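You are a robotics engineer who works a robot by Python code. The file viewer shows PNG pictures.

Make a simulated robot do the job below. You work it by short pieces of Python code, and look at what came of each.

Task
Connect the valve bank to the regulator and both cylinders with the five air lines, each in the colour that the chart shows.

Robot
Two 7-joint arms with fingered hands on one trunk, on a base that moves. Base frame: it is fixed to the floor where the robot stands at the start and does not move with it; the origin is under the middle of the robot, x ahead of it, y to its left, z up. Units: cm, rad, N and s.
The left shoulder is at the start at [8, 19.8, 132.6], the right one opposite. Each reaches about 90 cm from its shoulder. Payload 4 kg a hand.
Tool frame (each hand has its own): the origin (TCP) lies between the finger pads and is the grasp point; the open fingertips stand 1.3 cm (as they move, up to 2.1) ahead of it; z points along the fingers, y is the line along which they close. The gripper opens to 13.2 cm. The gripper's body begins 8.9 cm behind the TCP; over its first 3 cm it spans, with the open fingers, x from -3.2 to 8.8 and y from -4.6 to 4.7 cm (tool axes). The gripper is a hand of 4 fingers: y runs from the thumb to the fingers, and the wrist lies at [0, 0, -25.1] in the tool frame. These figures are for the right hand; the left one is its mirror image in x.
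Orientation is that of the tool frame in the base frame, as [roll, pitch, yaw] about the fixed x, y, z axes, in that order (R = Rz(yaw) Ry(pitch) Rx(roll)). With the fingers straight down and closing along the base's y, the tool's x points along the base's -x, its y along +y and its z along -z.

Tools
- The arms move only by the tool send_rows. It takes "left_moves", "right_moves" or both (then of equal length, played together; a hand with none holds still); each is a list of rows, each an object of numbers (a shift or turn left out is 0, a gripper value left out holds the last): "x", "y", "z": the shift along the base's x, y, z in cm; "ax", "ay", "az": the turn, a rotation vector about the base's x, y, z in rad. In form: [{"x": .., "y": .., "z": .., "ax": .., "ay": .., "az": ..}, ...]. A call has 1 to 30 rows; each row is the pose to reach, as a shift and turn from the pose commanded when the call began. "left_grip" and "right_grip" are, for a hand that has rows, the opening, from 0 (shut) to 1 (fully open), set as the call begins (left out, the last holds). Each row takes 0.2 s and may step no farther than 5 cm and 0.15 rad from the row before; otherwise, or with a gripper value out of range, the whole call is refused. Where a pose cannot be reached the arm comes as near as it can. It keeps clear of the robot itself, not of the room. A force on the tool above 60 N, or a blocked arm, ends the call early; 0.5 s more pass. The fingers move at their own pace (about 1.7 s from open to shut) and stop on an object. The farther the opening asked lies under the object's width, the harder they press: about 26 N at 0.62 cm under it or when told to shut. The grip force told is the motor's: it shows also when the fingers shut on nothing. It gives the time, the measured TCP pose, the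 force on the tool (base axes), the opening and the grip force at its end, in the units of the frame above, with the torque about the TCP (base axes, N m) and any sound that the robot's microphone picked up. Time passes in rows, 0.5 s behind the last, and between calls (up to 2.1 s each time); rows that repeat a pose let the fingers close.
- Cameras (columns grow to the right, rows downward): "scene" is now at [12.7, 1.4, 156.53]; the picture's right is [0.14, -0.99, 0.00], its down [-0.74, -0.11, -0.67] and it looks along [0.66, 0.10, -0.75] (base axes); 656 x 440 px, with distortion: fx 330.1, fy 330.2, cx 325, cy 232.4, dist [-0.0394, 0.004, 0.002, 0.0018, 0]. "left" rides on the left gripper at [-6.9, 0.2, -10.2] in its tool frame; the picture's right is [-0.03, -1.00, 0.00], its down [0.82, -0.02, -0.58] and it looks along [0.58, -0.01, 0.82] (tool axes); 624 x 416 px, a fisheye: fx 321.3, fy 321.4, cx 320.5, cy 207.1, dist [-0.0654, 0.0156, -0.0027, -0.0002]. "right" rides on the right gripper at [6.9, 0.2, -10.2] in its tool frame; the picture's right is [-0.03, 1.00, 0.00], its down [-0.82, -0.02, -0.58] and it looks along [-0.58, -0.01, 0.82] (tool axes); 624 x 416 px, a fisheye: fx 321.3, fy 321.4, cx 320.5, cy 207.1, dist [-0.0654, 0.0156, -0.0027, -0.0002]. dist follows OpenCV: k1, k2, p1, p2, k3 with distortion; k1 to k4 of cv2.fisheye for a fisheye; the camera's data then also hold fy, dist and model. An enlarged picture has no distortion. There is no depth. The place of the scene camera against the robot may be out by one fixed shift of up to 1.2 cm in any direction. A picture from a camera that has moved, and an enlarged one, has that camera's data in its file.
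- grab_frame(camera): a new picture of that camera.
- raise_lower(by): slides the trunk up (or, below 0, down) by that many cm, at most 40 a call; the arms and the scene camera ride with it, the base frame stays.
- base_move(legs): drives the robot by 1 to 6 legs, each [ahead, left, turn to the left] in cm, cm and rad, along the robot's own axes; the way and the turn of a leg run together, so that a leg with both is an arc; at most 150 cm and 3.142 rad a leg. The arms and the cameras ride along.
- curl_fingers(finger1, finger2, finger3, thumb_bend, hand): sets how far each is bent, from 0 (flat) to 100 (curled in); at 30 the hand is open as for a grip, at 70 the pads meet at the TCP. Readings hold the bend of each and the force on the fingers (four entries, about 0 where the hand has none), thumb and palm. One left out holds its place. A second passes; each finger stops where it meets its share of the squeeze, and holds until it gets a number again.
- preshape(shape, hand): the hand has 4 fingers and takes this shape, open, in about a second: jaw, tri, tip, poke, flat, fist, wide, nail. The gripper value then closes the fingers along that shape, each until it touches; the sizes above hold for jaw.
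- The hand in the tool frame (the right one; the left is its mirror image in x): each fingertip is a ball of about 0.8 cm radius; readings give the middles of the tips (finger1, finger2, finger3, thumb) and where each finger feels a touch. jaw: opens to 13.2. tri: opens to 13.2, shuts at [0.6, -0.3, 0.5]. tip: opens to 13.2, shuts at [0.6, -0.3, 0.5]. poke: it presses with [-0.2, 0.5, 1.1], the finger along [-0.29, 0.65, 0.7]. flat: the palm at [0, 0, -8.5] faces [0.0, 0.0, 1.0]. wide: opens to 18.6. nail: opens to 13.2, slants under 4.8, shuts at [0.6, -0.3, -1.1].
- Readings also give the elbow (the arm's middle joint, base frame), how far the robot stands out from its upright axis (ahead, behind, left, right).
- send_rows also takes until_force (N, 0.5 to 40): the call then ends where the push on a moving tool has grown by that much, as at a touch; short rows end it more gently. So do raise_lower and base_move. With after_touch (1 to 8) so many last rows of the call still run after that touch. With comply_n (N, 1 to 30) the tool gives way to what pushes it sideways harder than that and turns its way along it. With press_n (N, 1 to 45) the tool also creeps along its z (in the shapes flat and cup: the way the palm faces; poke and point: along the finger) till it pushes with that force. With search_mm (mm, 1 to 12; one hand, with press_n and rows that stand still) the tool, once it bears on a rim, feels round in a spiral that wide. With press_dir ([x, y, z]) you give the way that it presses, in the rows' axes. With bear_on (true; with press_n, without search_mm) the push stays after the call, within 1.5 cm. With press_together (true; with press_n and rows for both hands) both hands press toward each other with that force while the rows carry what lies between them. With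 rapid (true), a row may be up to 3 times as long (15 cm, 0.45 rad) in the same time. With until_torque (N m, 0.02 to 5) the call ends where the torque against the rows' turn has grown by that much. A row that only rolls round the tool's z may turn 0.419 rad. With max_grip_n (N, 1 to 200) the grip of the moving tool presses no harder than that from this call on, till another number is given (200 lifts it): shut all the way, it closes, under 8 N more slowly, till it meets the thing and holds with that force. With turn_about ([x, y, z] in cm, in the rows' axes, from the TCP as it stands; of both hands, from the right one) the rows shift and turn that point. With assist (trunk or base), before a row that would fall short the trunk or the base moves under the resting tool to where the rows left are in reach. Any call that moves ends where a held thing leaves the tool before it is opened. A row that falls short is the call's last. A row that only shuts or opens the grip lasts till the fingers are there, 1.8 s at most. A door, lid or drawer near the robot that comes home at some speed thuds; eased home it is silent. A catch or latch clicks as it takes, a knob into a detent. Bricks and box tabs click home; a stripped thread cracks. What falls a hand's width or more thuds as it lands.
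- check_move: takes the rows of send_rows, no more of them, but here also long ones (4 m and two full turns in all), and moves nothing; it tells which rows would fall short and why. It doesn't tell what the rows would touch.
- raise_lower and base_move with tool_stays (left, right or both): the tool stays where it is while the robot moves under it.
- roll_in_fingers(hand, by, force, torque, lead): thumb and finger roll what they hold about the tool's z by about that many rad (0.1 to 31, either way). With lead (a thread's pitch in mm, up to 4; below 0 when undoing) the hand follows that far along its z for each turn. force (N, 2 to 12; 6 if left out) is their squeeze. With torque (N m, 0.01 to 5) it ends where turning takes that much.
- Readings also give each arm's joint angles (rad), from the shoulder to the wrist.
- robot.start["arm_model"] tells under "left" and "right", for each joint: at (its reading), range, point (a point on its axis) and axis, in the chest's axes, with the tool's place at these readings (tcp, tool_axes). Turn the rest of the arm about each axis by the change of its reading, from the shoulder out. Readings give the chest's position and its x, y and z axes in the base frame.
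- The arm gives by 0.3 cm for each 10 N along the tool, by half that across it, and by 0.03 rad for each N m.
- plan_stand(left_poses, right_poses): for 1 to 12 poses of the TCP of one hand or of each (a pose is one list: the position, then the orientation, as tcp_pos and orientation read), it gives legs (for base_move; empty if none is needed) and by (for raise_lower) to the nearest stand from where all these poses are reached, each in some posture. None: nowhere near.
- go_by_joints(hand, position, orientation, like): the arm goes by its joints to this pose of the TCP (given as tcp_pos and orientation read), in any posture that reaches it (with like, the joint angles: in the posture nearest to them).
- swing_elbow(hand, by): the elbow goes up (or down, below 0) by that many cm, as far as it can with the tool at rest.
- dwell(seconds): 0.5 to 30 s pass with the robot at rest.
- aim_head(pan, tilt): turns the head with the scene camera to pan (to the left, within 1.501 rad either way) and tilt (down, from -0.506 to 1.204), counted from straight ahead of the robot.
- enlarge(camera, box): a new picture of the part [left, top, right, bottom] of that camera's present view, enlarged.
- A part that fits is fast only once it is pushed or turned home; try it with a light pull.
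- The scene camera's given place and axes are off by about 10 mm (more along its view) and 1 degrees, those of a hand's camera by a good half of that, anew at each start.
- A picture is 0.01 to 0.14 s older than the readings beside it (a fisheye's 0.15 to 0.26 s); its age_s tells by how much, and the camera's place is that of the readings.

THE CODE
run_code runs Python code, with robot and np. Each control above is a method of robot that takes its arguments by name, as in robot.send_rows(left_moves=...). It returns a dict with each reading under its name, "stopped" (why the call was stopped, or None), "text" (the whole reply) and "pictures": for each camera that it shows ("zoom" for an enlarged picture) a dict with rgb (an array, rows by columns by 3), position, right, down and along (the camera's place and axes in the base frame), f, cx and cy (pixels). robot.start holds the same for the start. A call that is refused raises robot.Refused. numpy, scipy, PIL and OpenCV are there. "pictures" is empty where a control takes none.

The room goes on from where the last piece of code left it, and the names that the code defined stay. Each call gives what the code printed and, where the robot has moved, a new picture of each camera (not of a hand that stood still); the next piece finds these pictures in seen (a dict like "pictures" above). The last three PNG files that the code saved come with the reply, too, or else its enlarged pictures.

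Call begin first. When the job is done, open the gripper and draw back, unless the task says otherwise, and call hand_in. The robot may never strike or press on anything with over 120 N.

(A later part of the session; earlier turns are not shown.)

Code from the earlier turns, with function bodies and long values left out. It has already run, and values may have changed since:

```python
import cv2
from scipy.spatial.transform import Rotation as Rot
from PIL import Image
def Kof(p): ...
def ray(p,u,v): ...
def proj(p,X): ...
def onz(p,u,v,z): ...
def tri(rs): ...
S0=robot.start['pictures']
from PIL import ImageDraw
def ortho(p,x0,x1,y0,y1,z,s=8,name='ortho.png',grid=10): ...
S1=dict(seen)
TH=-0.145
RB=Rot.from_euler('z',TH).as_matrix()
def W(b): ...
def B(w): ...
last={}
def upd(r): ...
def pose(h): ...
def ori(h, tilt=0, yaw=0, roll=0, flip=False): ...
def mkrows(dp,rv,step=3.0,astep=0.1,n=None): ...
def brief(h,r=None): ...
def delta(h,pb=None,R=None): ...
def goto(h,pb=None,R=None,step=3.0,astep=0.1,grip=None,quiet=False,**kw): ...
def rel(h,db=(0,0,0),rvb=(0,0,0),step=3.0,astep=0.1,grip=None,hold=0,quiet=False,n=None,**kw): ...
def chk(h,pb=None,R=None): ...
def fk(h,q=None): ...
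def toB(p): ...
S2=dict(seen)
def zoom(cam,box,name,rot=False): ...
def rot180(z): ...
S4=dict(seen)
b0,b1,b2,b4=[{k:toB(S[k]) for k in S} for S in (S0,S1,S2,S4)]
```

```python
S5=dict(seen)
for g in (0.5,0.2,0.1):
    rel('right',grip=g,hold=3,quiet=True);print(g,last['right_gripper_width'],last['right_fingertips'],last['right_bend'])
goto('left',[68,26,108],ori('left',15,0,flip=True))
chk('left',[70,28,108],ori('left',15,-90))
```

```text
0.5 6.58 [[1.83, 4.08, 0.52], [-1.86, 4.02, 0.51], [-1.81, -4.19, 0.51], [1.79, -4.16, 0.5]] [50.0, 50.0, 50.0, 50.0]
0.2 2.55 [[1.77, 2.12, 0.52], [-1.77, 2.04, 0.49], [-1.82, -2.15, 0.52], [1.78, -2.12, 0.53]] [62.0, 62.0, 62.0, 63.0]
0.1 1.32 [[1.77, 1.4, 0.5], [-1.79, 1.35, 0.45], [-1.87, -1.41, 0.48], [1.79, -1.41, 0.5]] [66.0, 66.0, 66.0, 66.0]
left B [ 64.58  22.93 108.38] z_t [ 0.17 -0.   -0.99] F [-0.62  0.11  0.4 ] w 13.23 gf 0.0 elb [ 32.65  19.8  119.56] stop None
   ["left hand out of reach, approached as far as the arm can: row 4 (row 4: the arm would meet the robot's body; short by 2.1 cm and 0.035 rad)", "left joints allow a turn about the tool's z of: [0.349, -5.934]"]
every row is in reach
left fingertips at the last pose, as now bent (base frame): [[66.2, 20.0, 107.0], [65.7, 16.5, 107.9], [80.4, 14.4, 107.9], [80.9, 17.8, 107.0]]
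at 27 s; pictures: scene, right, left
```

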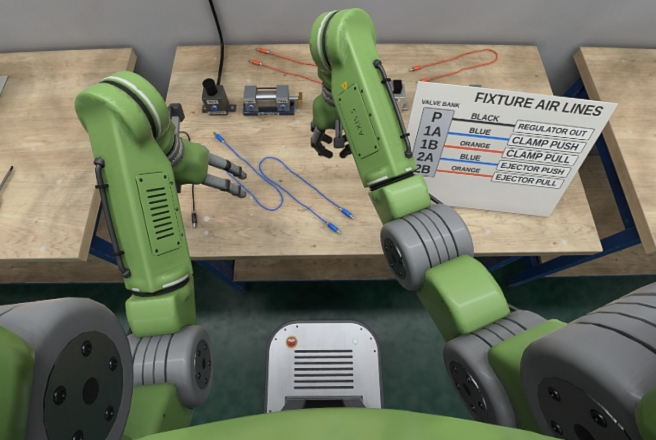

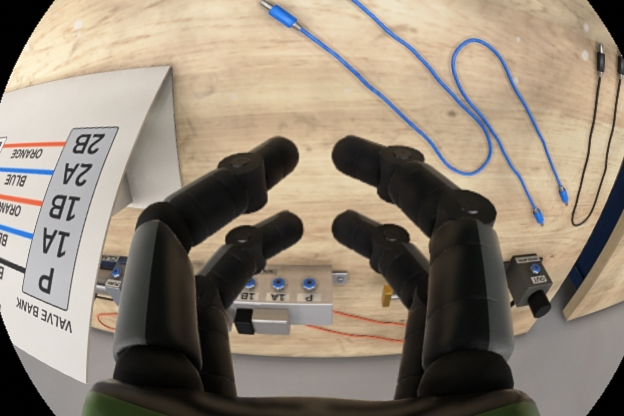

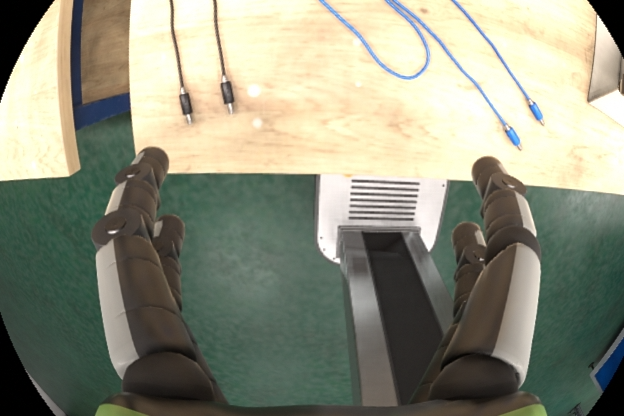

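```python
print(last['right_shape'])
goto('left',[70,28,108],ori('left',15,-90),astep=0.12)
goto('left',[74,22,106],ori('left',50,-90),astep=0.12)
rel('right',grip=0,hold=3,quiet=True);print(last['right_shape'],last['right_gripper_width'],last['right_fingertips'],last['right_bend'])
Image.fromarray(robot.grab_frame(camera='right')['pictures']['right']['rgb']).save('a.png')
r=upd(robot.preshape(shape='nail',hand='right'));print(r['text'])
for g in (0.5,0.3,0.2,0.1):
    rel('right',grip=g,hold=3,quiet=True);print(g,last['right_gripper_width'],last['right_fingertips'],last['right_bend'])
```

```text
tip
left B [ 70.15  27.79 107.94] z_t [-0.   -0.25 -0.97] F [ 0.11 -0.08 -1.4 ] w 13.23 gf 0.0 elb [ 42.14  23.46 123.21] stop None
   ["left joints allow a turn about the tool's z of: [1.571, -4.538]"]
left B [ 73.95  22.15 106.08] z_t [ 0.01 -0.77 -0.64] F [-0.35  0.35 -0.7 ] w 13.23 gf 0.1 elb [ 46.26  26.82 120.96] stop None
   ["left joints allow a turn about the tool's z of: [1.571, -4.363]"]
tip 0.02 [[1.84, 0.71, 0.53], [-1.85, 0.55, 0.35], [-1.79, -0.51, 0.35], [1.81, -0.24, 0.39]] [71.0, 72.0, 72.0, 70.0]
time_s: 35.7
left_tcp_pos: [76.28, 11.15, 106.01]
left_orientation: [-3.135, -0.875, -1.716]
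left_wrist_force: [-0.7, -0.9, 0.1]
left_torque: [-0.02, -0.04, 0.03]
left_gripper_width: 13.23
left_gripper_force: 0.1
left_shape: jaw
left_bend: [30.0, 30.0, 30.0, 30.0]
left_finger forces: [0.1, 0.0, 0.0, 0.1, 0.1, 0.0]
left_fingertips: [[-1.84, 7.48, 0.48], [1.82, 7.41, 0.49], [1.8, -7.44, 0.49], [-1.87, -7.45, 0.52]]
left_joint angles: [0.483, -0.026, 1.101, 0.658, 2.812, 2.758, -1.391]
left_elbow: [49.46, 19.89, 121.22]
right_tcp_pos: [74.53, -13.86, 104.26]
right_orientation: [-3.14, 0.0, 3.0]
right_wrist_force: [-0.6, 0.3, 0.1]
right_torque: [0.03, -0.01, 0.01]
right_gripper_width: 12.34
right_gripper_force: 0.1
right_shape: nail
right_bend: [34.0, 34.0, 34.0, 32.0]
right_finger forces: [0.0, 0.0, 0.0, 0.0, 0.0, 0.0]
right_fingertips: [[1.81, 6.73, 0.78], [-1.81, 6.7, 0.8], [-1.8, -6.69, 0.85], [1.76, -7.11, 0.76]]
right_joint angles: [-0.372, 0.038, 1.047, 0.876, 2.103, 2.567, 0.897]
right_elbow: [45.07, -20.37, 121.14]
trunk travel left (down, up): [-83.4, 0.6]
robot x, y, heading: [23.6, -3.43, -0.147]
stands out: [58.3, 27.5, 48.0, 28.4]
chest position: [23.96, -3.41, 142.53]
chest axes: [[0.9888, -0.149, -0.0024], [0.149, 0.9888, -0.0009], [0.0025, 0.0006, 1.0]]
head pan, tilt: [-0.002, 1.201]
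0.5 6.61 [[1.81, 4.15, 0.07], [-1.82, 4.03, 0.1], [-1.76, -4.09, 0.15], [1.75, -3.97, 0.15]] [51.0, 51.0, 51.0, 44.0]
0.3 3.82 [[1.76, 2.71, -1.05], [-1.77, 2.68, -1.14], [-1.88, -2.76, -1.12], [1.81, -2.84, -1.06]] [62.0, 63.0, 62.0, 46.0]
0.2 2.44 [[1.81, 2.15, -1.07], [-1.81, 2.12, -1.12], [-1.75, -2.16, -1.12], [1.77, -2.08, -1.03]] [67.0, 67.0, 67.0, 51.0]
0.1 1.23 [[1.75, 1.43, -1.07], [-1.84, 1.41, -1.14], [-1.89, -1.32, -1.07], [1.87, -1.51, -1.12]] [72.0, 72.0, 72.0, 56.0]
at 43 s; pictures: scene, left, a.png
```

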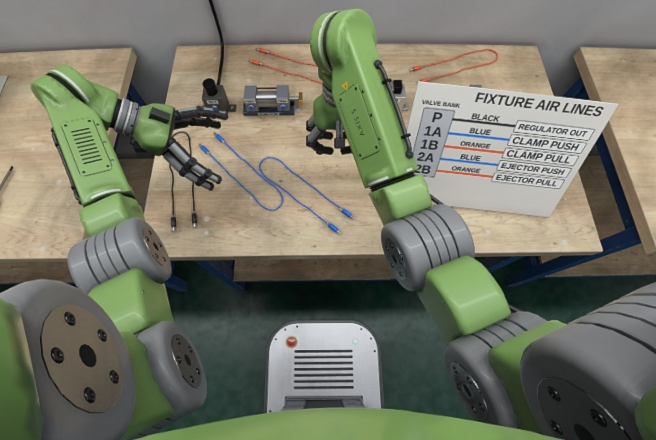

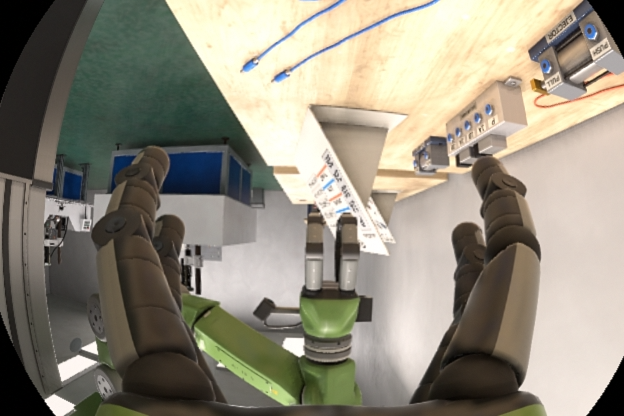

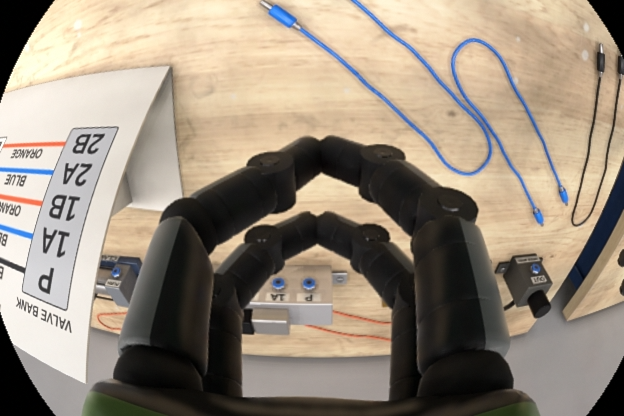

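```python
r=upd(robot.preshape(shape='jaw',hand='right'))
rel('right',grip=0.1,hold=3,quiet=True)
goto('left',[70,34,110],ori('left',60,-90),astep=0.12)
pl=toB(robot.grab_frame(camera='left')['pictures']['left'])
def planeview(p,O,ex,ey,a0,a1,b0,b1,s=10,name='pv.png',grid=5,marks=None):
    # image right = ex (a), image up = ey (b)
    O,ex,ey=map(lambda t:np.array(t,float),(O,ex,ey))
    A,Bm=np.meshgrid(np.arange(a0,a1,1/s),np.arange(b1,b0,-1/s))
    P=O+A.reshape(-1,1)*ex+Bm.reshape(-1,1)*ey
    uv=proj(p,P).reshape(A.shape+(2,)).astype(np.float32)
    I=Image.fromarray(cv2.remap(np.ascontiguousarray(p['rgb']),uv[...,0],uv[...,1],cv2.INTER_CUBIC));d=ImageDraw.Draw(I)
    if grid:
        for a in np.arange(np.ceil(a0/grid)*grid,a1,grid):
            d.text(((a-a0)*s-5,2),'%g'%a,fill=(255,0,0))
            for b in np.arange(np.ceil(b0/grid)*grid,b1,grid): d.ellipse([((a-a0)*s-1,(b1-b)*s-1),((a-a0)*s+1,(b1-b)*s+1)],fill=(255,0,0))
        for b in np.arange(np.ceil(b0/grid)*grid,b1,grid): d.text((2,(b1-b)*s-5),'%g'%b,fill=(255,0,0))
    if marks is not None:
        for m in marks:
            dd=np.array(m)-p['position'];n=np.cross(ex,ey);X=p['position']+dd*((O-p['position'])@n)/(dd@n)
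            a,b=(X-O)@ex,(X-O)@ey
            d.ellipse([((a-a0)*s-3,(b1-b)*s-3),((a-a0)*s+3,(b1-b)*s+3)],outline=(0,255,255))
    if name:I.save(name)
    return I
F=fk('right');print(F)
planeview(pl,[0,-4,0],[1,0,0],[0,0,1],35,95,95,140,s=14,marks=F)
```

```text
left B [ 71.68  29.2  108.39] z_t [ 0.01 -0.83 -0.56] F [ 0.24  0.44 -0.1 ] w 13.23 gf 0.1 elb [ 47.17  31.38 127.93] stop None
   ['left hand out of reach, approached as far as the arm can: row 4 (row 4: joint 4, 6 at its end (1 is at the shoulder); short by 2.6 cm and 0.035 rad)', "left joints allow a turn about the tool's z of: [1.222, -4.712]"]
[[ 32.01 -19.68 152.55]
 [ 31.99 -19.69 142.55]
 [ 32.57 -19.47 125.77]
 [ 47.99 -13.53 121.12]
 [ 57.71  -9.8  121.5 ]
 [ 75.61  -2.91 129.4 ]
 [ 75.62  -2.92 122.4 ]
 [ 75.66  -2.93 104.26]]
at 48 s; pictures: scene, left, pv.png
```

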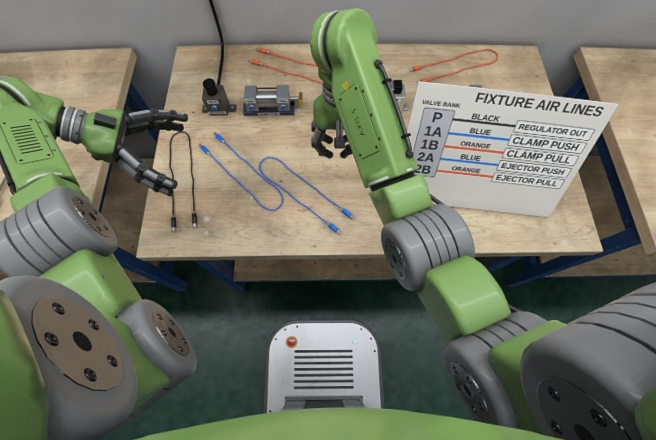

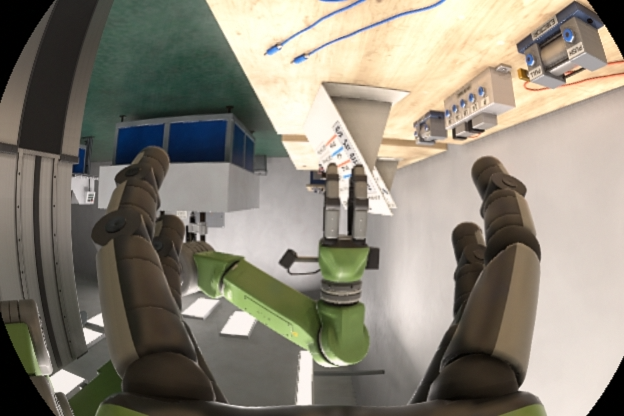

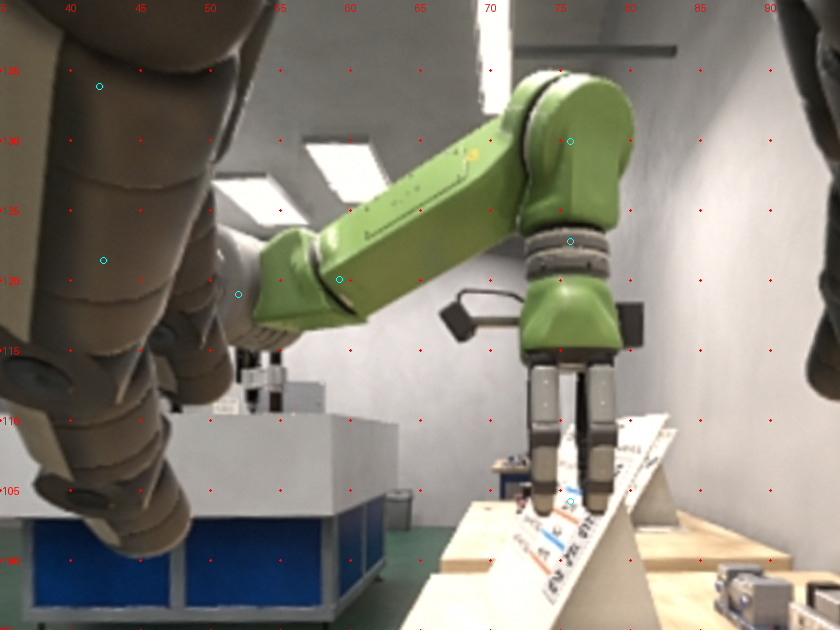

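```python
goto('left',[68,26,106],ori('left',15,-90),astep=0.12)
goto('left',[62,24,104],ori('left',0,-90),astep=0.12)
CAL=[]
def snap(h='right'):
    r=robot.grab_frame(camera=h);p=toB(r['pictures'][h])
    t,R=pose(h);p['tcp']=B(t);p['Rt']=RB.T@R
    return p
rel('right',grip=1,hold=3,quiet=True)
for pb,t,y,ro in [([78,0,104],0,0,0),([80,2,96],0,30,0),([82,2,100],-10,-30,0),([86,0,100],0,80,0),([88,0,102],-15,0,0),([86,2,98],0,-80,0),([80,-3,95],15,0,0),([80,0,100],0,0,15),([84,5,100],-5,130,0),([84,3,97],-10,45,0)]:
    goto('right',pb,ori('right',t,y,ro),astep=0.14,quiet=True)
    upd(robot.dwell(seconds=0.5))
    CAL.append(snap());print(CAL[-1]['tcp'],last['stopped'])
Image.fromarray(np.vstack([np.hstack([cv2.resize(CAL[i*3+j]['rgb'],(312,208)) for j in range(3)]) for i in range(3)])).save('a.png')
```

```text
left B [ 68.04  26.12 105.94] z_t [-0.   -0.26 -0.97] F [ 0.92  0.64 -0.9 ] w 13.23 gf 0.0 elb [ 40.01  22.59 122.52] stop None
   ["left joints allow a turn about the tool's z of: [1.571, -4.363]"]
left B [ 65.15  25.05 105.1 ] z_t [-0.   -0.14 -0.99] F [ 0.23 -0.17  0.  ] w 13.23 gf 0.0 elb [ 36.57  20.93 121.18] stop None
   ["left hand out of reach, approached as far as the arm can: row 2 (row 2: the arm would meet the robot's body; short by 1.4 cm and 0.052 rad)", "left joints allow a turn about the tool's z of: [0.0, -4.363]"]
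[ 78.08   0.07 103.83] None
[79.95  1.93 96.1 ] None
[ 81.97   2.09 100.06] None
[86.02 -0.02 99.94] None
[ 87.28  -0.06 101.26] None
[85.74  2.04 98.02] None
[80.16 -3.15 95.03] None
[ 79.95   0.13 100.05] None
[84.    4.97 99.94] None
[84.11  2.86 96.88] None
at 81 s; pictures: scene, right, left, a.png
```

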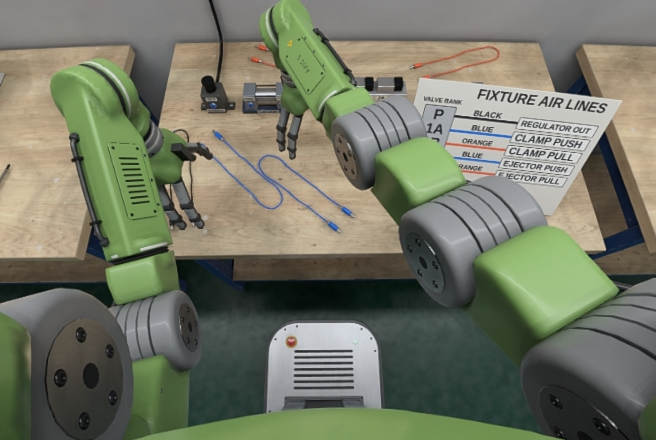

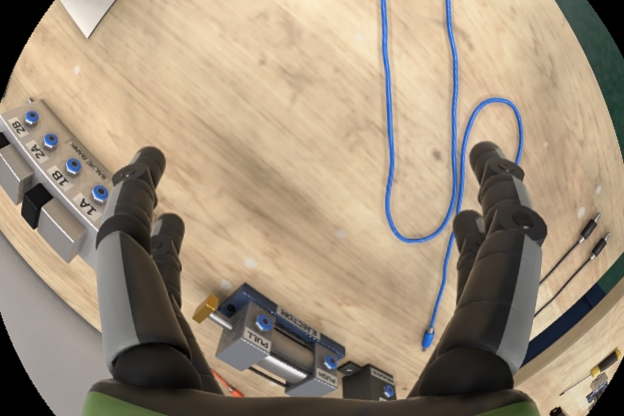

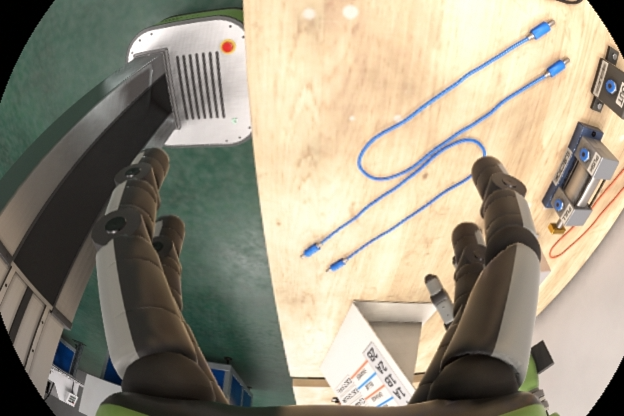

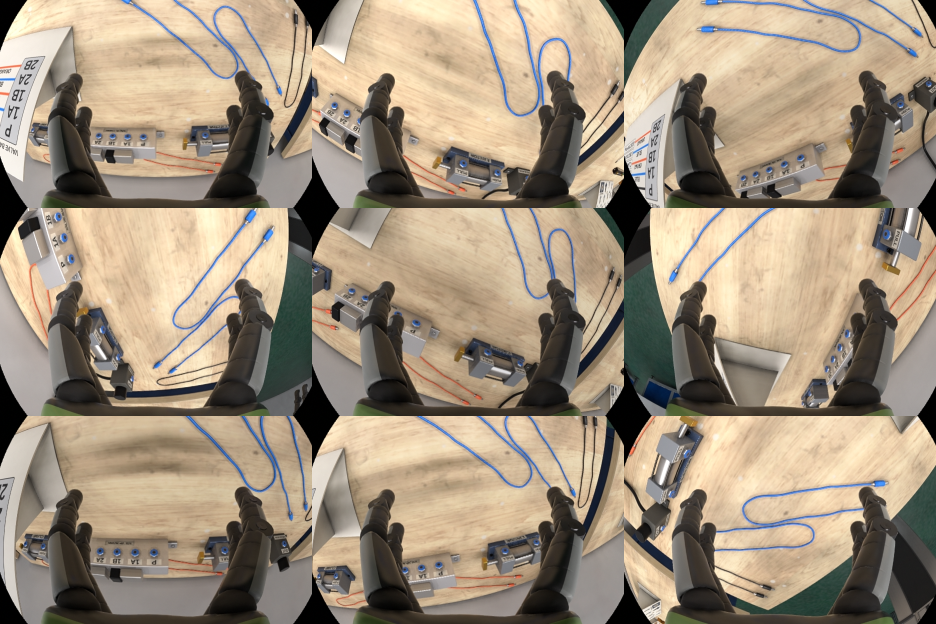

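```python
from scipy.optimize import least_squares
import itertools
fm=np.full((416,624),255,np.uint8)
cv2.fillPoly(fm,[np.array([(135,140),(172,140),(172,205),(190,210),(190,320),(230,385),(400,385),(450,320),(448,210),(466,200),(466,135),(505,135),(552,215),(535,380),(560,416),(70,416),(95,370),(88,230),(110,170)])],0)
yy,xx=np.mgrid[:416,:624];fm[np.hypot(xx-320,yy-207)>325]=0
fm[:4]=0;fm[:,:4]=0;fm[:,-4:]=0
def rect(p,z,s=10,u0=58,u1=102,v0=-20,v1=50):
    U,V=np.meshgrid(np.arange(u1,u0,-1/s),np.arange(v1,v0,-1/s),indexing='ij')
    P=np.stack([U.ravel(),V.ravel(),np.full(U.size,z)],1)
    uv=proj(p,P).reshape(U.shape+(2,)).astype(np.float32)
    g=cv2.cvtColor(np.ascontiguousarray(p['rgb']),cv2.COLOR_RGB2GRAY).astype(np.float32)
    im=cv2.remap(g,uv[...,0],uv[...,1],cv2.INTER_CUBIC);m=cv2.remap(fm,uv[...,0],uv[...,1],cv2.INTER_NEAREST)
    d=P-p['position'];m[(((d@p['along'])<0.2*np.linalg.norm(d,axis=1))|(np.linalg.norm(d,axis=1)>48)).reshape(U.shape)]=0
    hp=cv2.GaussianBlur(im,(0,0),1.2)-cv2.GaussianBlur(im,(0,0),8)
    return hp,m,im
def matches(views,z,sr=16):
    Rr=[rect(p,z) for p in views];M=[];h=24
    for i,j in itertools.combinations(range(len(views)),2):
        a,ma,ia=Rr[i];b,mb,_=Rr[j]
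        for y in range(h+sr,a.shape[0]-h-sr,30):
            for x in range(h+sr,a.shape[1]-h-sr,30):
                if ma[y-h-8:y+h+8,x-h-8:x+h+8].min()==0 or mb[y-h-8:y+h+8,x-h-8:x+h+8].min()==0: continue
                T=a[y-h:y+h+1,x-h:x+h+1]
                if np.abs(T).max()>28: continue
                c=cv2.matchTemplate(b[y-h-sr:y+h+sr+1,x-h-sr:x+h+sr+1],T,cv2.TM_CCOEFF_NORMED)
                _,mx,_,(cx,cy)=cv2.minMaxLoc(c)
                if mx<0.7 or min(cx,cy)<1 or max(cx,cy)>2*sr-1: continue
                fx=(c[cy,cx-1]-c[cy,cx+1])/(2*(c[cy,cx-1]-2*mx+c[cy,cx+1]));fy=(c[cy-1,cx]-c[cy+1,cx])/(2*(c[cy-1,cx]-2*mx+c[cy+1,cx]))
                Pa=np.array([102-y/10,50-x/10,z]);Pb=np.array([102-(y+cy+fy-sr)/10,50-(x+cx+fx-sr)/10,z])
                M.append((i,j,*(Pa-views[i]['position']),*(Pb-views[j]['position'])))
    return np.array(M)
M=matches(CAL,79.5);print(len(M))
def camR(p): return np.stack([p['right'],p['down'],p['along']],1)
def solve(views,M,sp=0.08,sa=0.002):
    n=len(views);I=M[:,0].astype(int);J=M[:,1].astype(int)
    Rt=np.array([p['Rt'] for p in views]);C=np.array([p['position'] for p in views])
    def res(x):
        dR=Rot.from_rotvec(x[:3]).as_matrix();e=x[7:].reshape(n,6)
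        Rv=Rot.from_rotvec(e[:,3:]).as_matrix()@Rt@dR@Rt.transpose(0,2,1)
        Cv=C+Rt@x[3:6]+e[:,:3]
        def hit(I,d):
            d=np.einsum('nij,nj->ni',Rv[I],d);return (Cv[I]+d*((x[6]-Cv[I,2])/d[:,2])[:,None])[:,:2]
        return np.r_[((hit(I,M[:,2:5])-hit(J,M[:,5:8]))/0.1).ravel(),(e[:,:3]/sp).ravel(),(e[:,3:]/sa).ravel(),x[3:6]/0.6]
    x0=np.zeros(7+6*n);x0[6]=79.5
    s=least_squares(res,x0,loss='soft_l1',x_scale='jac')
    print('rot',np.degrees(s.x[:3]),'t',s.x[3:6],'z',s.x[6],'med res cm',np.median(np.abs(s.fun[:2*len(M)]))*0.1)
    print(np.c_[s.x[7:].reshape(n,6)[:,:3],np.degrees(s.x[7:].reshape(n,6)[:,3:])])
    return s.x
xc=solve(CAL,M)
for p in CAL[:3]: print(p['Rt'].T@(p['position']-p['tcp']))
```

```text
706
rot [ 0.21 -0.77 -0.29] t [ 0.56  0.23 -0.42] z 84.19677601811357 med res cm 0.009657955414756891
[[-0.02 -0.03 -0.02 -0.03  0.04  0.03]
 [ 0.07  0.03 -0.01 -0.02 -0.03  0.03]
 [ 0.05 -0.02 -0.04 -0.02 -0.05  0.02]
 [-0.07 -0.03  0.06  0.01  0.05 -0.  ]
 [-0.09  0.07  0.02  0.06  0.06  0.04]
 [-0.04  0.02  0.04 -0.    0.03 -0.01]
 [ 0.01  0.01 -0.02  0.02  0.   -0.03]
 [-0.   -0.02 -0.13 -0.02  0.06 -0.08]
 [ 0.02 -0.01 -0.01 -0.   -0.03  0.04]
 [ 0.04 -0.01  0.07  0.04 -0.03 -0.04]]
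[  6.84   0.26 -10.21]
[  6.99   0.27 -10.13]
[  7.06   0.09 -10.11]
at 81 s; pictures: none, as the robot has not moved
```

```python
M=matches(CAL,84.2,sr=12);print(len(M))
xc=solve(CAL,M)
for p in CAL: print(p['Rt'].T@(p['position']-p['tcp']),np.degrees(Rot.from_matrix(p['Rt'].T@camR(p)@(CAL[0]['Rt'].T@camR(CAL[0])).T).as_rotvec()))
r=robot.grab_frame(camera='right');print(r['text'])
```

```text
1037
rot [ 0.27 -0.75 -0.33] t [ 0.57  0.25 -0.51] z 84.24472385814373 med res cm 0.01061468085815842
[[-0.04 -0.04 -0.01 -0.    0.01  0.03]
 [ 0.08  0.03 -0.03 -0.02 -0.02  0.  ]
 [ 0.05 -0.02 -0.01 -0.   -0.02  0.03]
 [-0.07 -0.02  0.07 -0.01  0.05 -0.  ]
 [-0.1   0.08  0.02  0.05  0.04  0.02]
 [-0.03  0.04  0.07  0.    0.05  0.03]
 [ 0.03  0.01 -0.03 -0.02 -0.04 -0.04]
 [-0.   -0.04 -0.13  0.03  0.06 -0.07]
 [ 0.02 -0.02 -0.03  0.02 -0.03  0.05]
 [ 0.04 -0.    0.06  0.03 -0.02 -0.06]]
[  6.84   0.26 -10.21] [ 0. -0.  0.]
[  6.99   0.27 -10.13] [ 0.12 -0.14 -0.03]
[  7.06   0.09 -10.11] [ 0.07 -0.15 -0.17]
[  6.91   0.11 -10.15] [ 0.01 -0.04 -0.24]
[  6.93   0.12 -10.14] [ 0.09 -0.09  0.01]
[  6.92   0.17 -10.07] [-0.08 -0.09 -0.04]
[  6.96   0.31 -10.22] [ 0.08 -0.05 -0.09]
[  6.97   0.25 -10.23] [ 0.05 -0.19 -0.11]
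[  6.8    0.18 -10.21] [ 0.11 -0.14 -0.04]
[  6.81   0.36 -10.18] [ 0.01 -0.01 -0.06]
taken
at 81 s; pictures: none, as the robot has not moved
```

```python
Mnom=Rot.from_matrix([p['Rt'].T@camR(p) for p in CAL]).mean().as_matrix()
Tnom=np.mean([p['Rt'].T@(p['position']-p['tcp']) for p in CAL],0);print(Tnom)
Tnom=np.array([6.9,0.2,-10.17])
dRc=Rot.from_rotvec(xc[:3]).as_matrix();dTc=xc[3:6].copy();ZT=84.25
def fix(p):
    q=dict(p);Rt=camR(p)@Mnom.T;Rt=Rot.from_matrix(Rt).as_matrix()
    q['Rt']=Rt;q['tcp']=p['position']-Rt@Tnom
    q['position']=p['position']+Rt@dTc
    Cc=Rt@dRc@Mnom
    q['right'],q['down'],q['along']=Cc.T
    return q
C=[fix(p) for p in CAL]
f2,f4,f5=[fix(toB(S['right'])) for S in (S2,S4,S5)]
def blobs(p):
    hsv=cv2.cvtColor(np.ascontiguousarray(p['rgb']),cv2.COLOR_RGB2HSV)
    m=((hsv[...,0]>100)&(hsv[...,0]<118)&(hsv[...,1]>120)&(hsv[...,2]>110)).astype(np.uint8)
    cs,_=cv2.findContours(m,cv2.RETR_EXTERNAL,cv2.CHAIN_APPROX_NONE);out=[]
    for c in cs:
        hh=cv2.convexHull(c);mo=cv2.moments(hh)
        if 25<mo['m00']<400: out.append((mo['m10']/mo['m00'],mo['m01']/mo['m00']))
    return out
for k in (0,6,7):
    for uv in blobs(C[k]):
        o,d=ray(C[k],*uv);X=o+d*(99.5-o[0])/d[0]
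        if 85<X[2]<93: print(k,np.round(uv,1),X)
print('chart TL',tri([ray(f2,215,23),ray(f5,86,382)]))
ortho(f2,80,140,-85,55,ZT,s=8)
ortho(f4,55,140,-85,35,ZT,s=8,name='b.png')
```

```text
[  6.92   0.21 -10.17]
0 [286.3 273.4] [99.5 -4.4 88.4]
0 [254.9 273.1] [99.5  -8.33 88.4 ]
0 [225.1 272.3] [ 99.5  -12.25  88.41]
0 [197.3 271.2] [ 99.5  -16.17  88.42]
0 [410.  270.1] [99.5  10.83 88.4 ]
6 [307.6 272.8] [99.5  -4.45 88.23]
6 [269.9 272.5] [99.5  -8.37 88.24]
6 [233.9 271.5] [ 99.5  -12.31  88.24]
6 [200.2 270. ] [ 99.5  -16.27  88.25]
6 [449.3 267.8] [99.5  10.91 88.27]
6 [ 86. 260.] [ 99.5  -34.45  88.26]
6 [568.6 255.4] [99.5  30.23 88.37]
7 [186.5 307.9] [ 99.5  -12.14  88.52]
7 [218.9 303. ] [99.5  -8.3  88.48]
7 [253.2 297.5] [99.5  -4.41 88.48]
7 [386.  269.6] [99.5  10.86 88.54]
7 [448.3 252.3] [99.5  19.72 88.51]
chart TL (array([ 87.42, -20.06, 110.26]), [0.07277105119417662, 0.07277105119417679])
at 81 s; pictures: ortho.png, b.png
```

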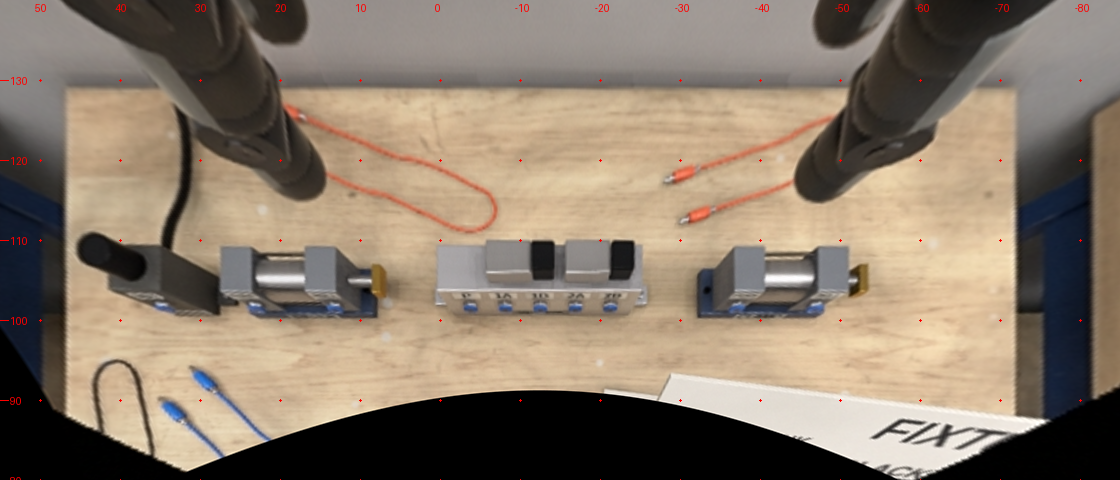

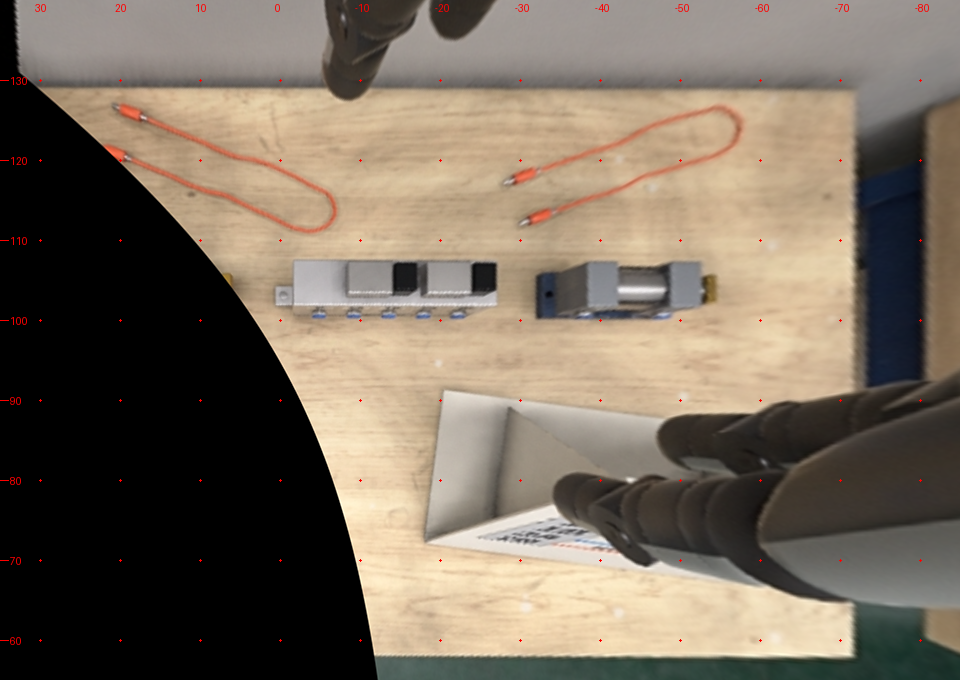

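```python
goto('right',[72,8,100],ori('right',-10,10),astep=0.12)
def snap(h='right'):
    return fix(toB(robot.grab_frame(camera=h)['pictures'][h]))
p=snap();ortho(p,55,105,-20,50,ZT+0.5,s=14,grid=5)
def zoomat(X,half=40,name='z.png',p=None,rot=True):
    if p is None: p=snap()
    u,v=proj(p,np.array(X,float))[0]
    u=np.clip(u,half,624-half);v=np.clip(v,half,416-half)
    z=fix(toB(robot.enlarge(camera='right',box=[int(u-half),int(v-half),int(u+half),int(v+half)])['pictures']['zoom']))
    if rot: z=rot180(z)
    if name: Image.fromarray(z['rgb']).save(name)
    return z
```

```text
right B [ 71.88   7.95 100.14] z_t [-0.17 -0.03 -0.98] F [-0.03  0.91  0.  ] w 13.15 gf 0.0 elb [ 50.53  -7.84 119.83] stop None
   ["right joints allow a turn about the tool's z of: [2.269, -4.189]"]
at 83 s; pictures: scene, right, ortho.png
```

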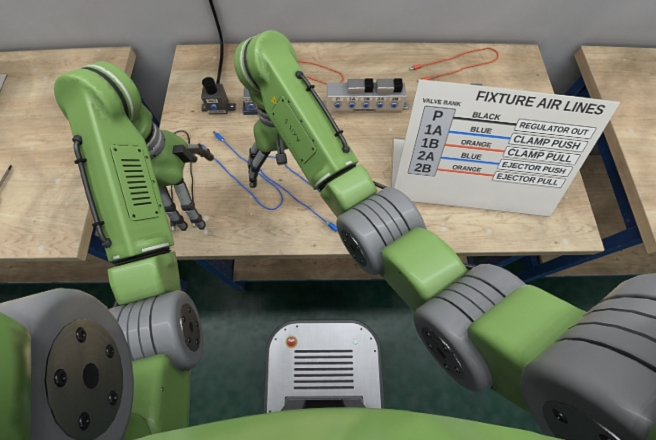

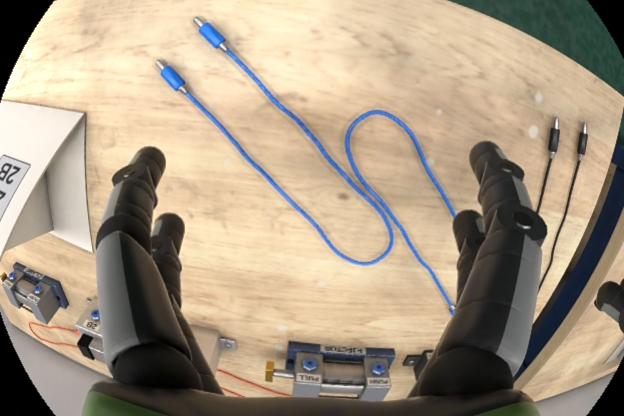

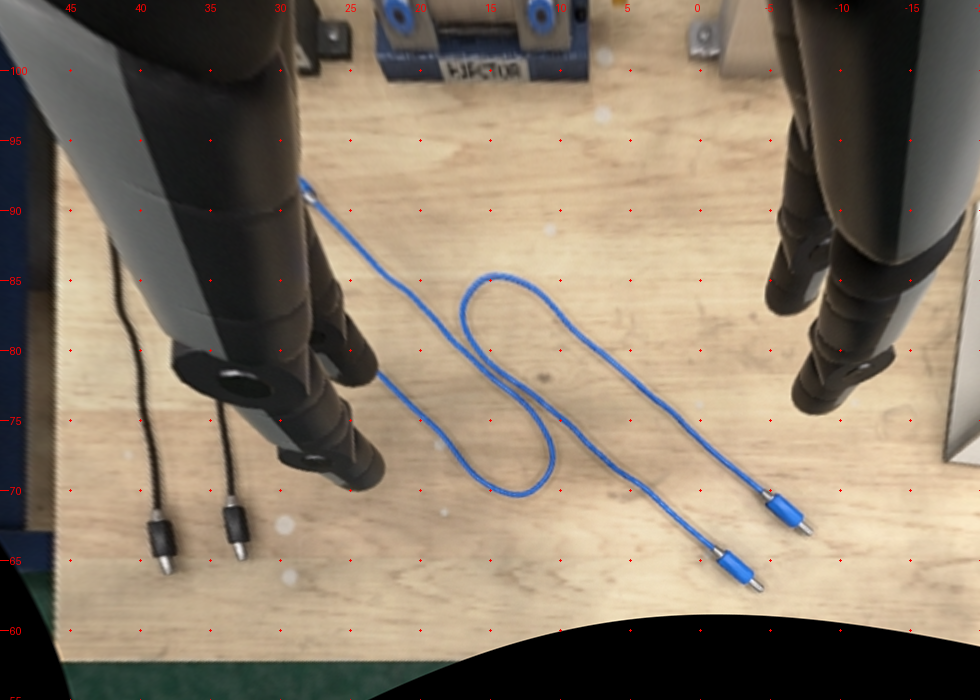

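```python
FL=fk('left');tp=W(FL[0]-FL[-1]);tp[2]=0
rows=mkrows(np.zeros(3),np.array([0,0,1.3]),astep=0.1)
r=upd(robot.send_rows(left_moves=rows,turn_about=list(map(float,tp))));brief('left',r)
goto('right',[72,0,102],ori('right',0,20),astep=0.12)
def basepose():
    x,y,h=last['robot x, y, heading'];return B([x,y,0])[:2],h-TH
def drive(u,v,hd=None,**kw):
    (u0,v0),h=basepose();d=np.array([u-u0,v-v0]);c,s=np.cos(h),np.sin(h)
    legs=[[float(c*d[0]+s*d[1]),float(-s*d[0]+c*d[1]),0]]
    if hd is not None and abs(hd-h)>0.01: legs.append([0,0,float(hd-h)])
    r=upd(robot.base_move(legs=legs,**kw));print('base',basepose(),r['stopped']);return r
drive(33,22)
brief('right');brief('left')
r=upd(robot.aim_head(pan=0,tilt=0.95))
```

```text
left B [ 36.01  52.74 105.04] z_t [ 0.14 -0.04 -0.99] F [ 0.13  0.52 -0.5 ] w 13.23 gf 0.0 elb [ 32.01  24.19 120.67] stop None
   ["left joints allow a turn about the tool's z of: [1.745, -4.363]"]
right B [ 72.08   0.04 102.05] z_t [ 0.    0.01 -1.  ] F [ 0.82  0.62 -1.  ] w 13.15 gf 0.0 elb [ 45.71 -13.01 118.14] stop None
   ["right joints allow a turn about the tool's z of: [2.618, -3.84]"]
base (array([32.98, 22.16]), -0.006000000000000005) None
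right B [ 81.25  22.3  101.98] z_t [ 0. -0. -1.] F [ 0.65 -0.31 -0.5 ] w 13.15 gf 0.0 elb [ 54.61   8.94 118.1 ] stop None
left B [ 45.25  74.83 105.07] z_t [ 0.14 -0.04 -0.99] F [-1.16  0.34  0.4 ] w 13.23 gf 0.0 elb [ 40.93  46.41 120.86] stop None
at 91 s; pictures: scene, right, left
```

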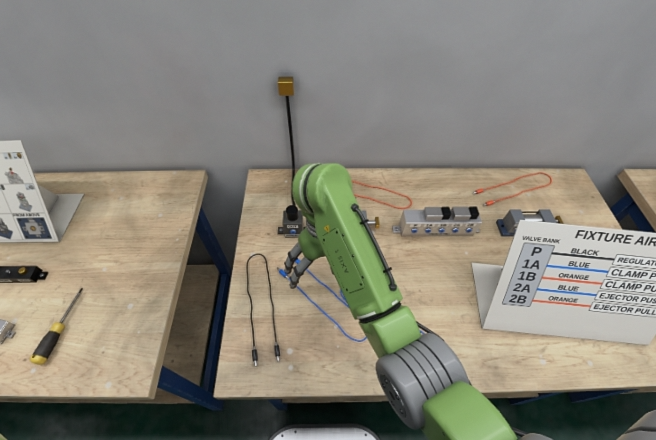

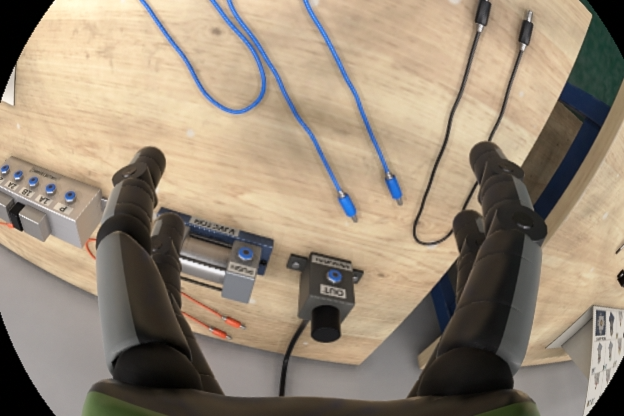

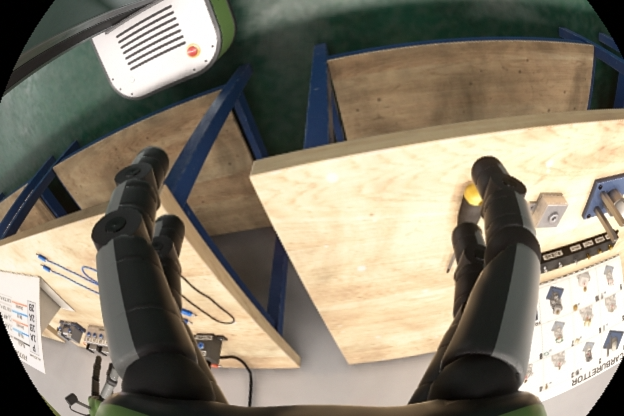

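```python
r=upd(robot.raise_lower(by=-6))
goto('right',[88,25,94],ori('right',0,20),grip=0.5)
upd(robot.dwell(seconds=0.5))
def top(p,c,z,half=5,s=60,name='t.png',grid=1,marks=None):
    # top view, up = +u, right = -v ; labels: top row = -v
    return planeview(p,[0,0,z],[0,-1,0],[1,0,0],-c[1]-half,-c[1]+half,c[0]-half,c[0]+half,s=s,name=name,grid=grid,marks=marks)
p=snap()
z=zoomat([92.3,29,ZT+.65],70,None,p);top(z,[92,29],ZT+.65,half=4,s=80,name='a.png')
z1=zoomat([100,19.7,88.1],50,'b.png',p)
planeview(z1,[100,0,0],[0,-1,0],[0,0,1],-22.7,-16.7,85,91,s=100,name='c.png',grid=1)
```

```text
right B [88.06 25.14 93.96] z_t [-0.   -0.01 -1.  ] F [-1.23  0.12  0.5 ] w 8.14 gf 0.1 elb [ 60.2   11.8  114.21] stop None
   ["right joints allow a turn about the tool's z of: [2.269, -4.014]"]
at 93 s; pictures: scene, right, left, a.png, b.png, c.png
```

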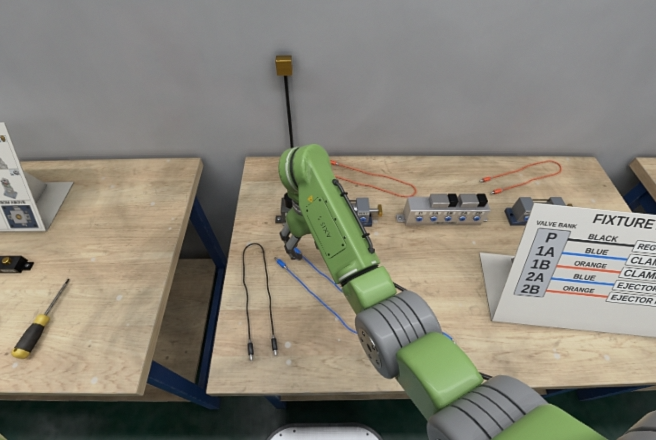

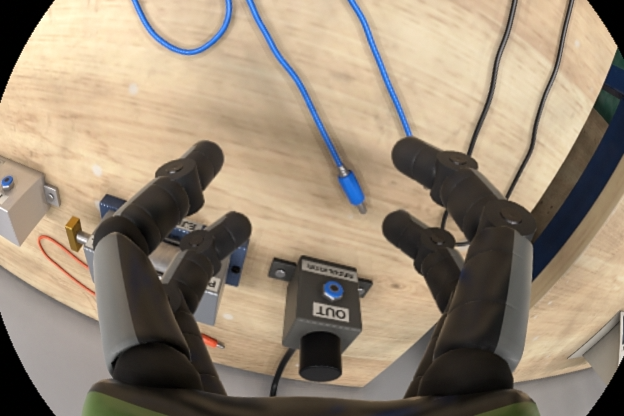

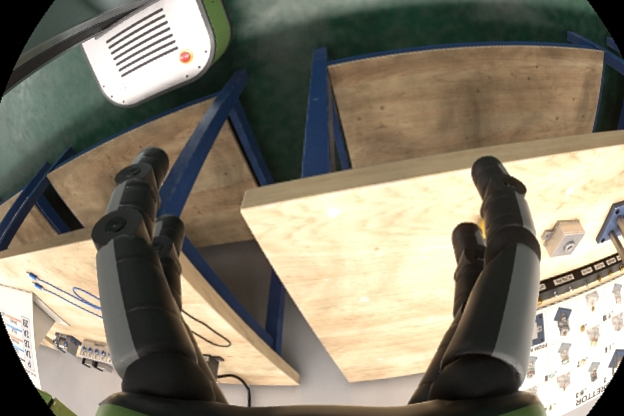

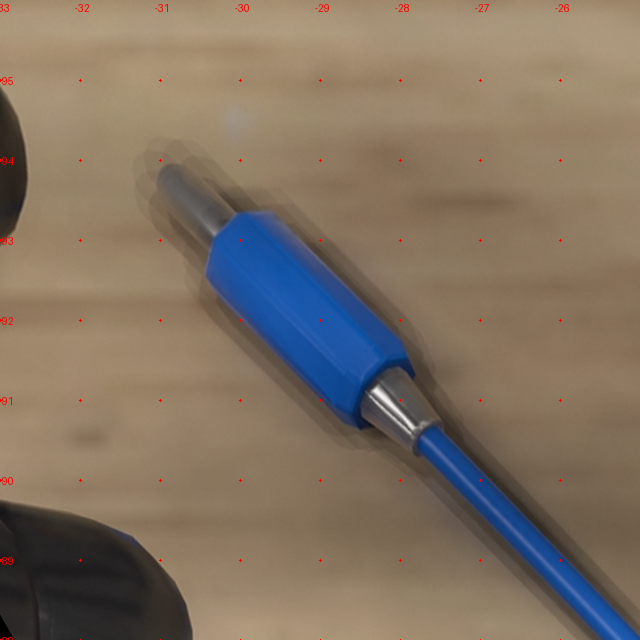

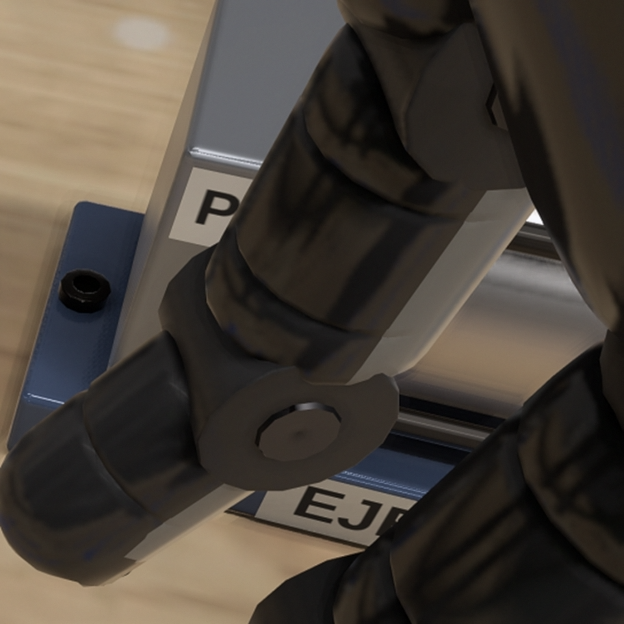

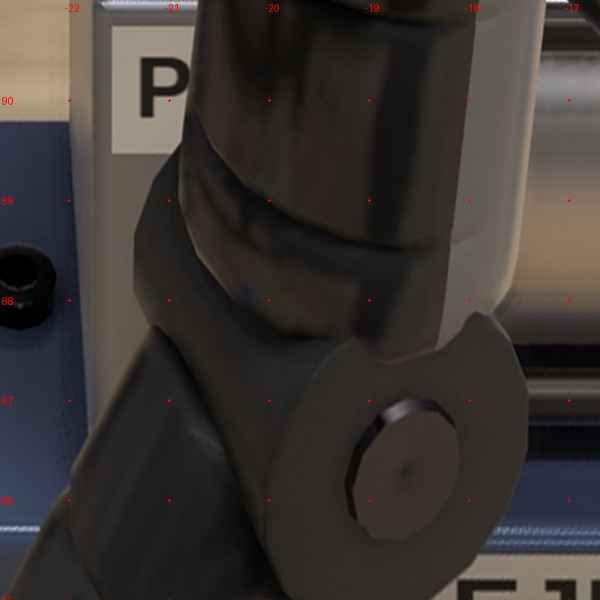

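```python
PV=[]
for i,(pb,t) in enumerate([([90,19.7,89],15),([92,19.7,90],0),([96,19.7,98],-5)]):
    goto('right',pb,ori('right',t,0),quiet=True);upd(robot.dwell(seconds=0.5))
    PV.append(zoomat([100,19.7,88.1],45,'abc'[i]+'.png'))
```

```text
at 99 s; pictures: scene, right, a.png, b.png, c.png
```

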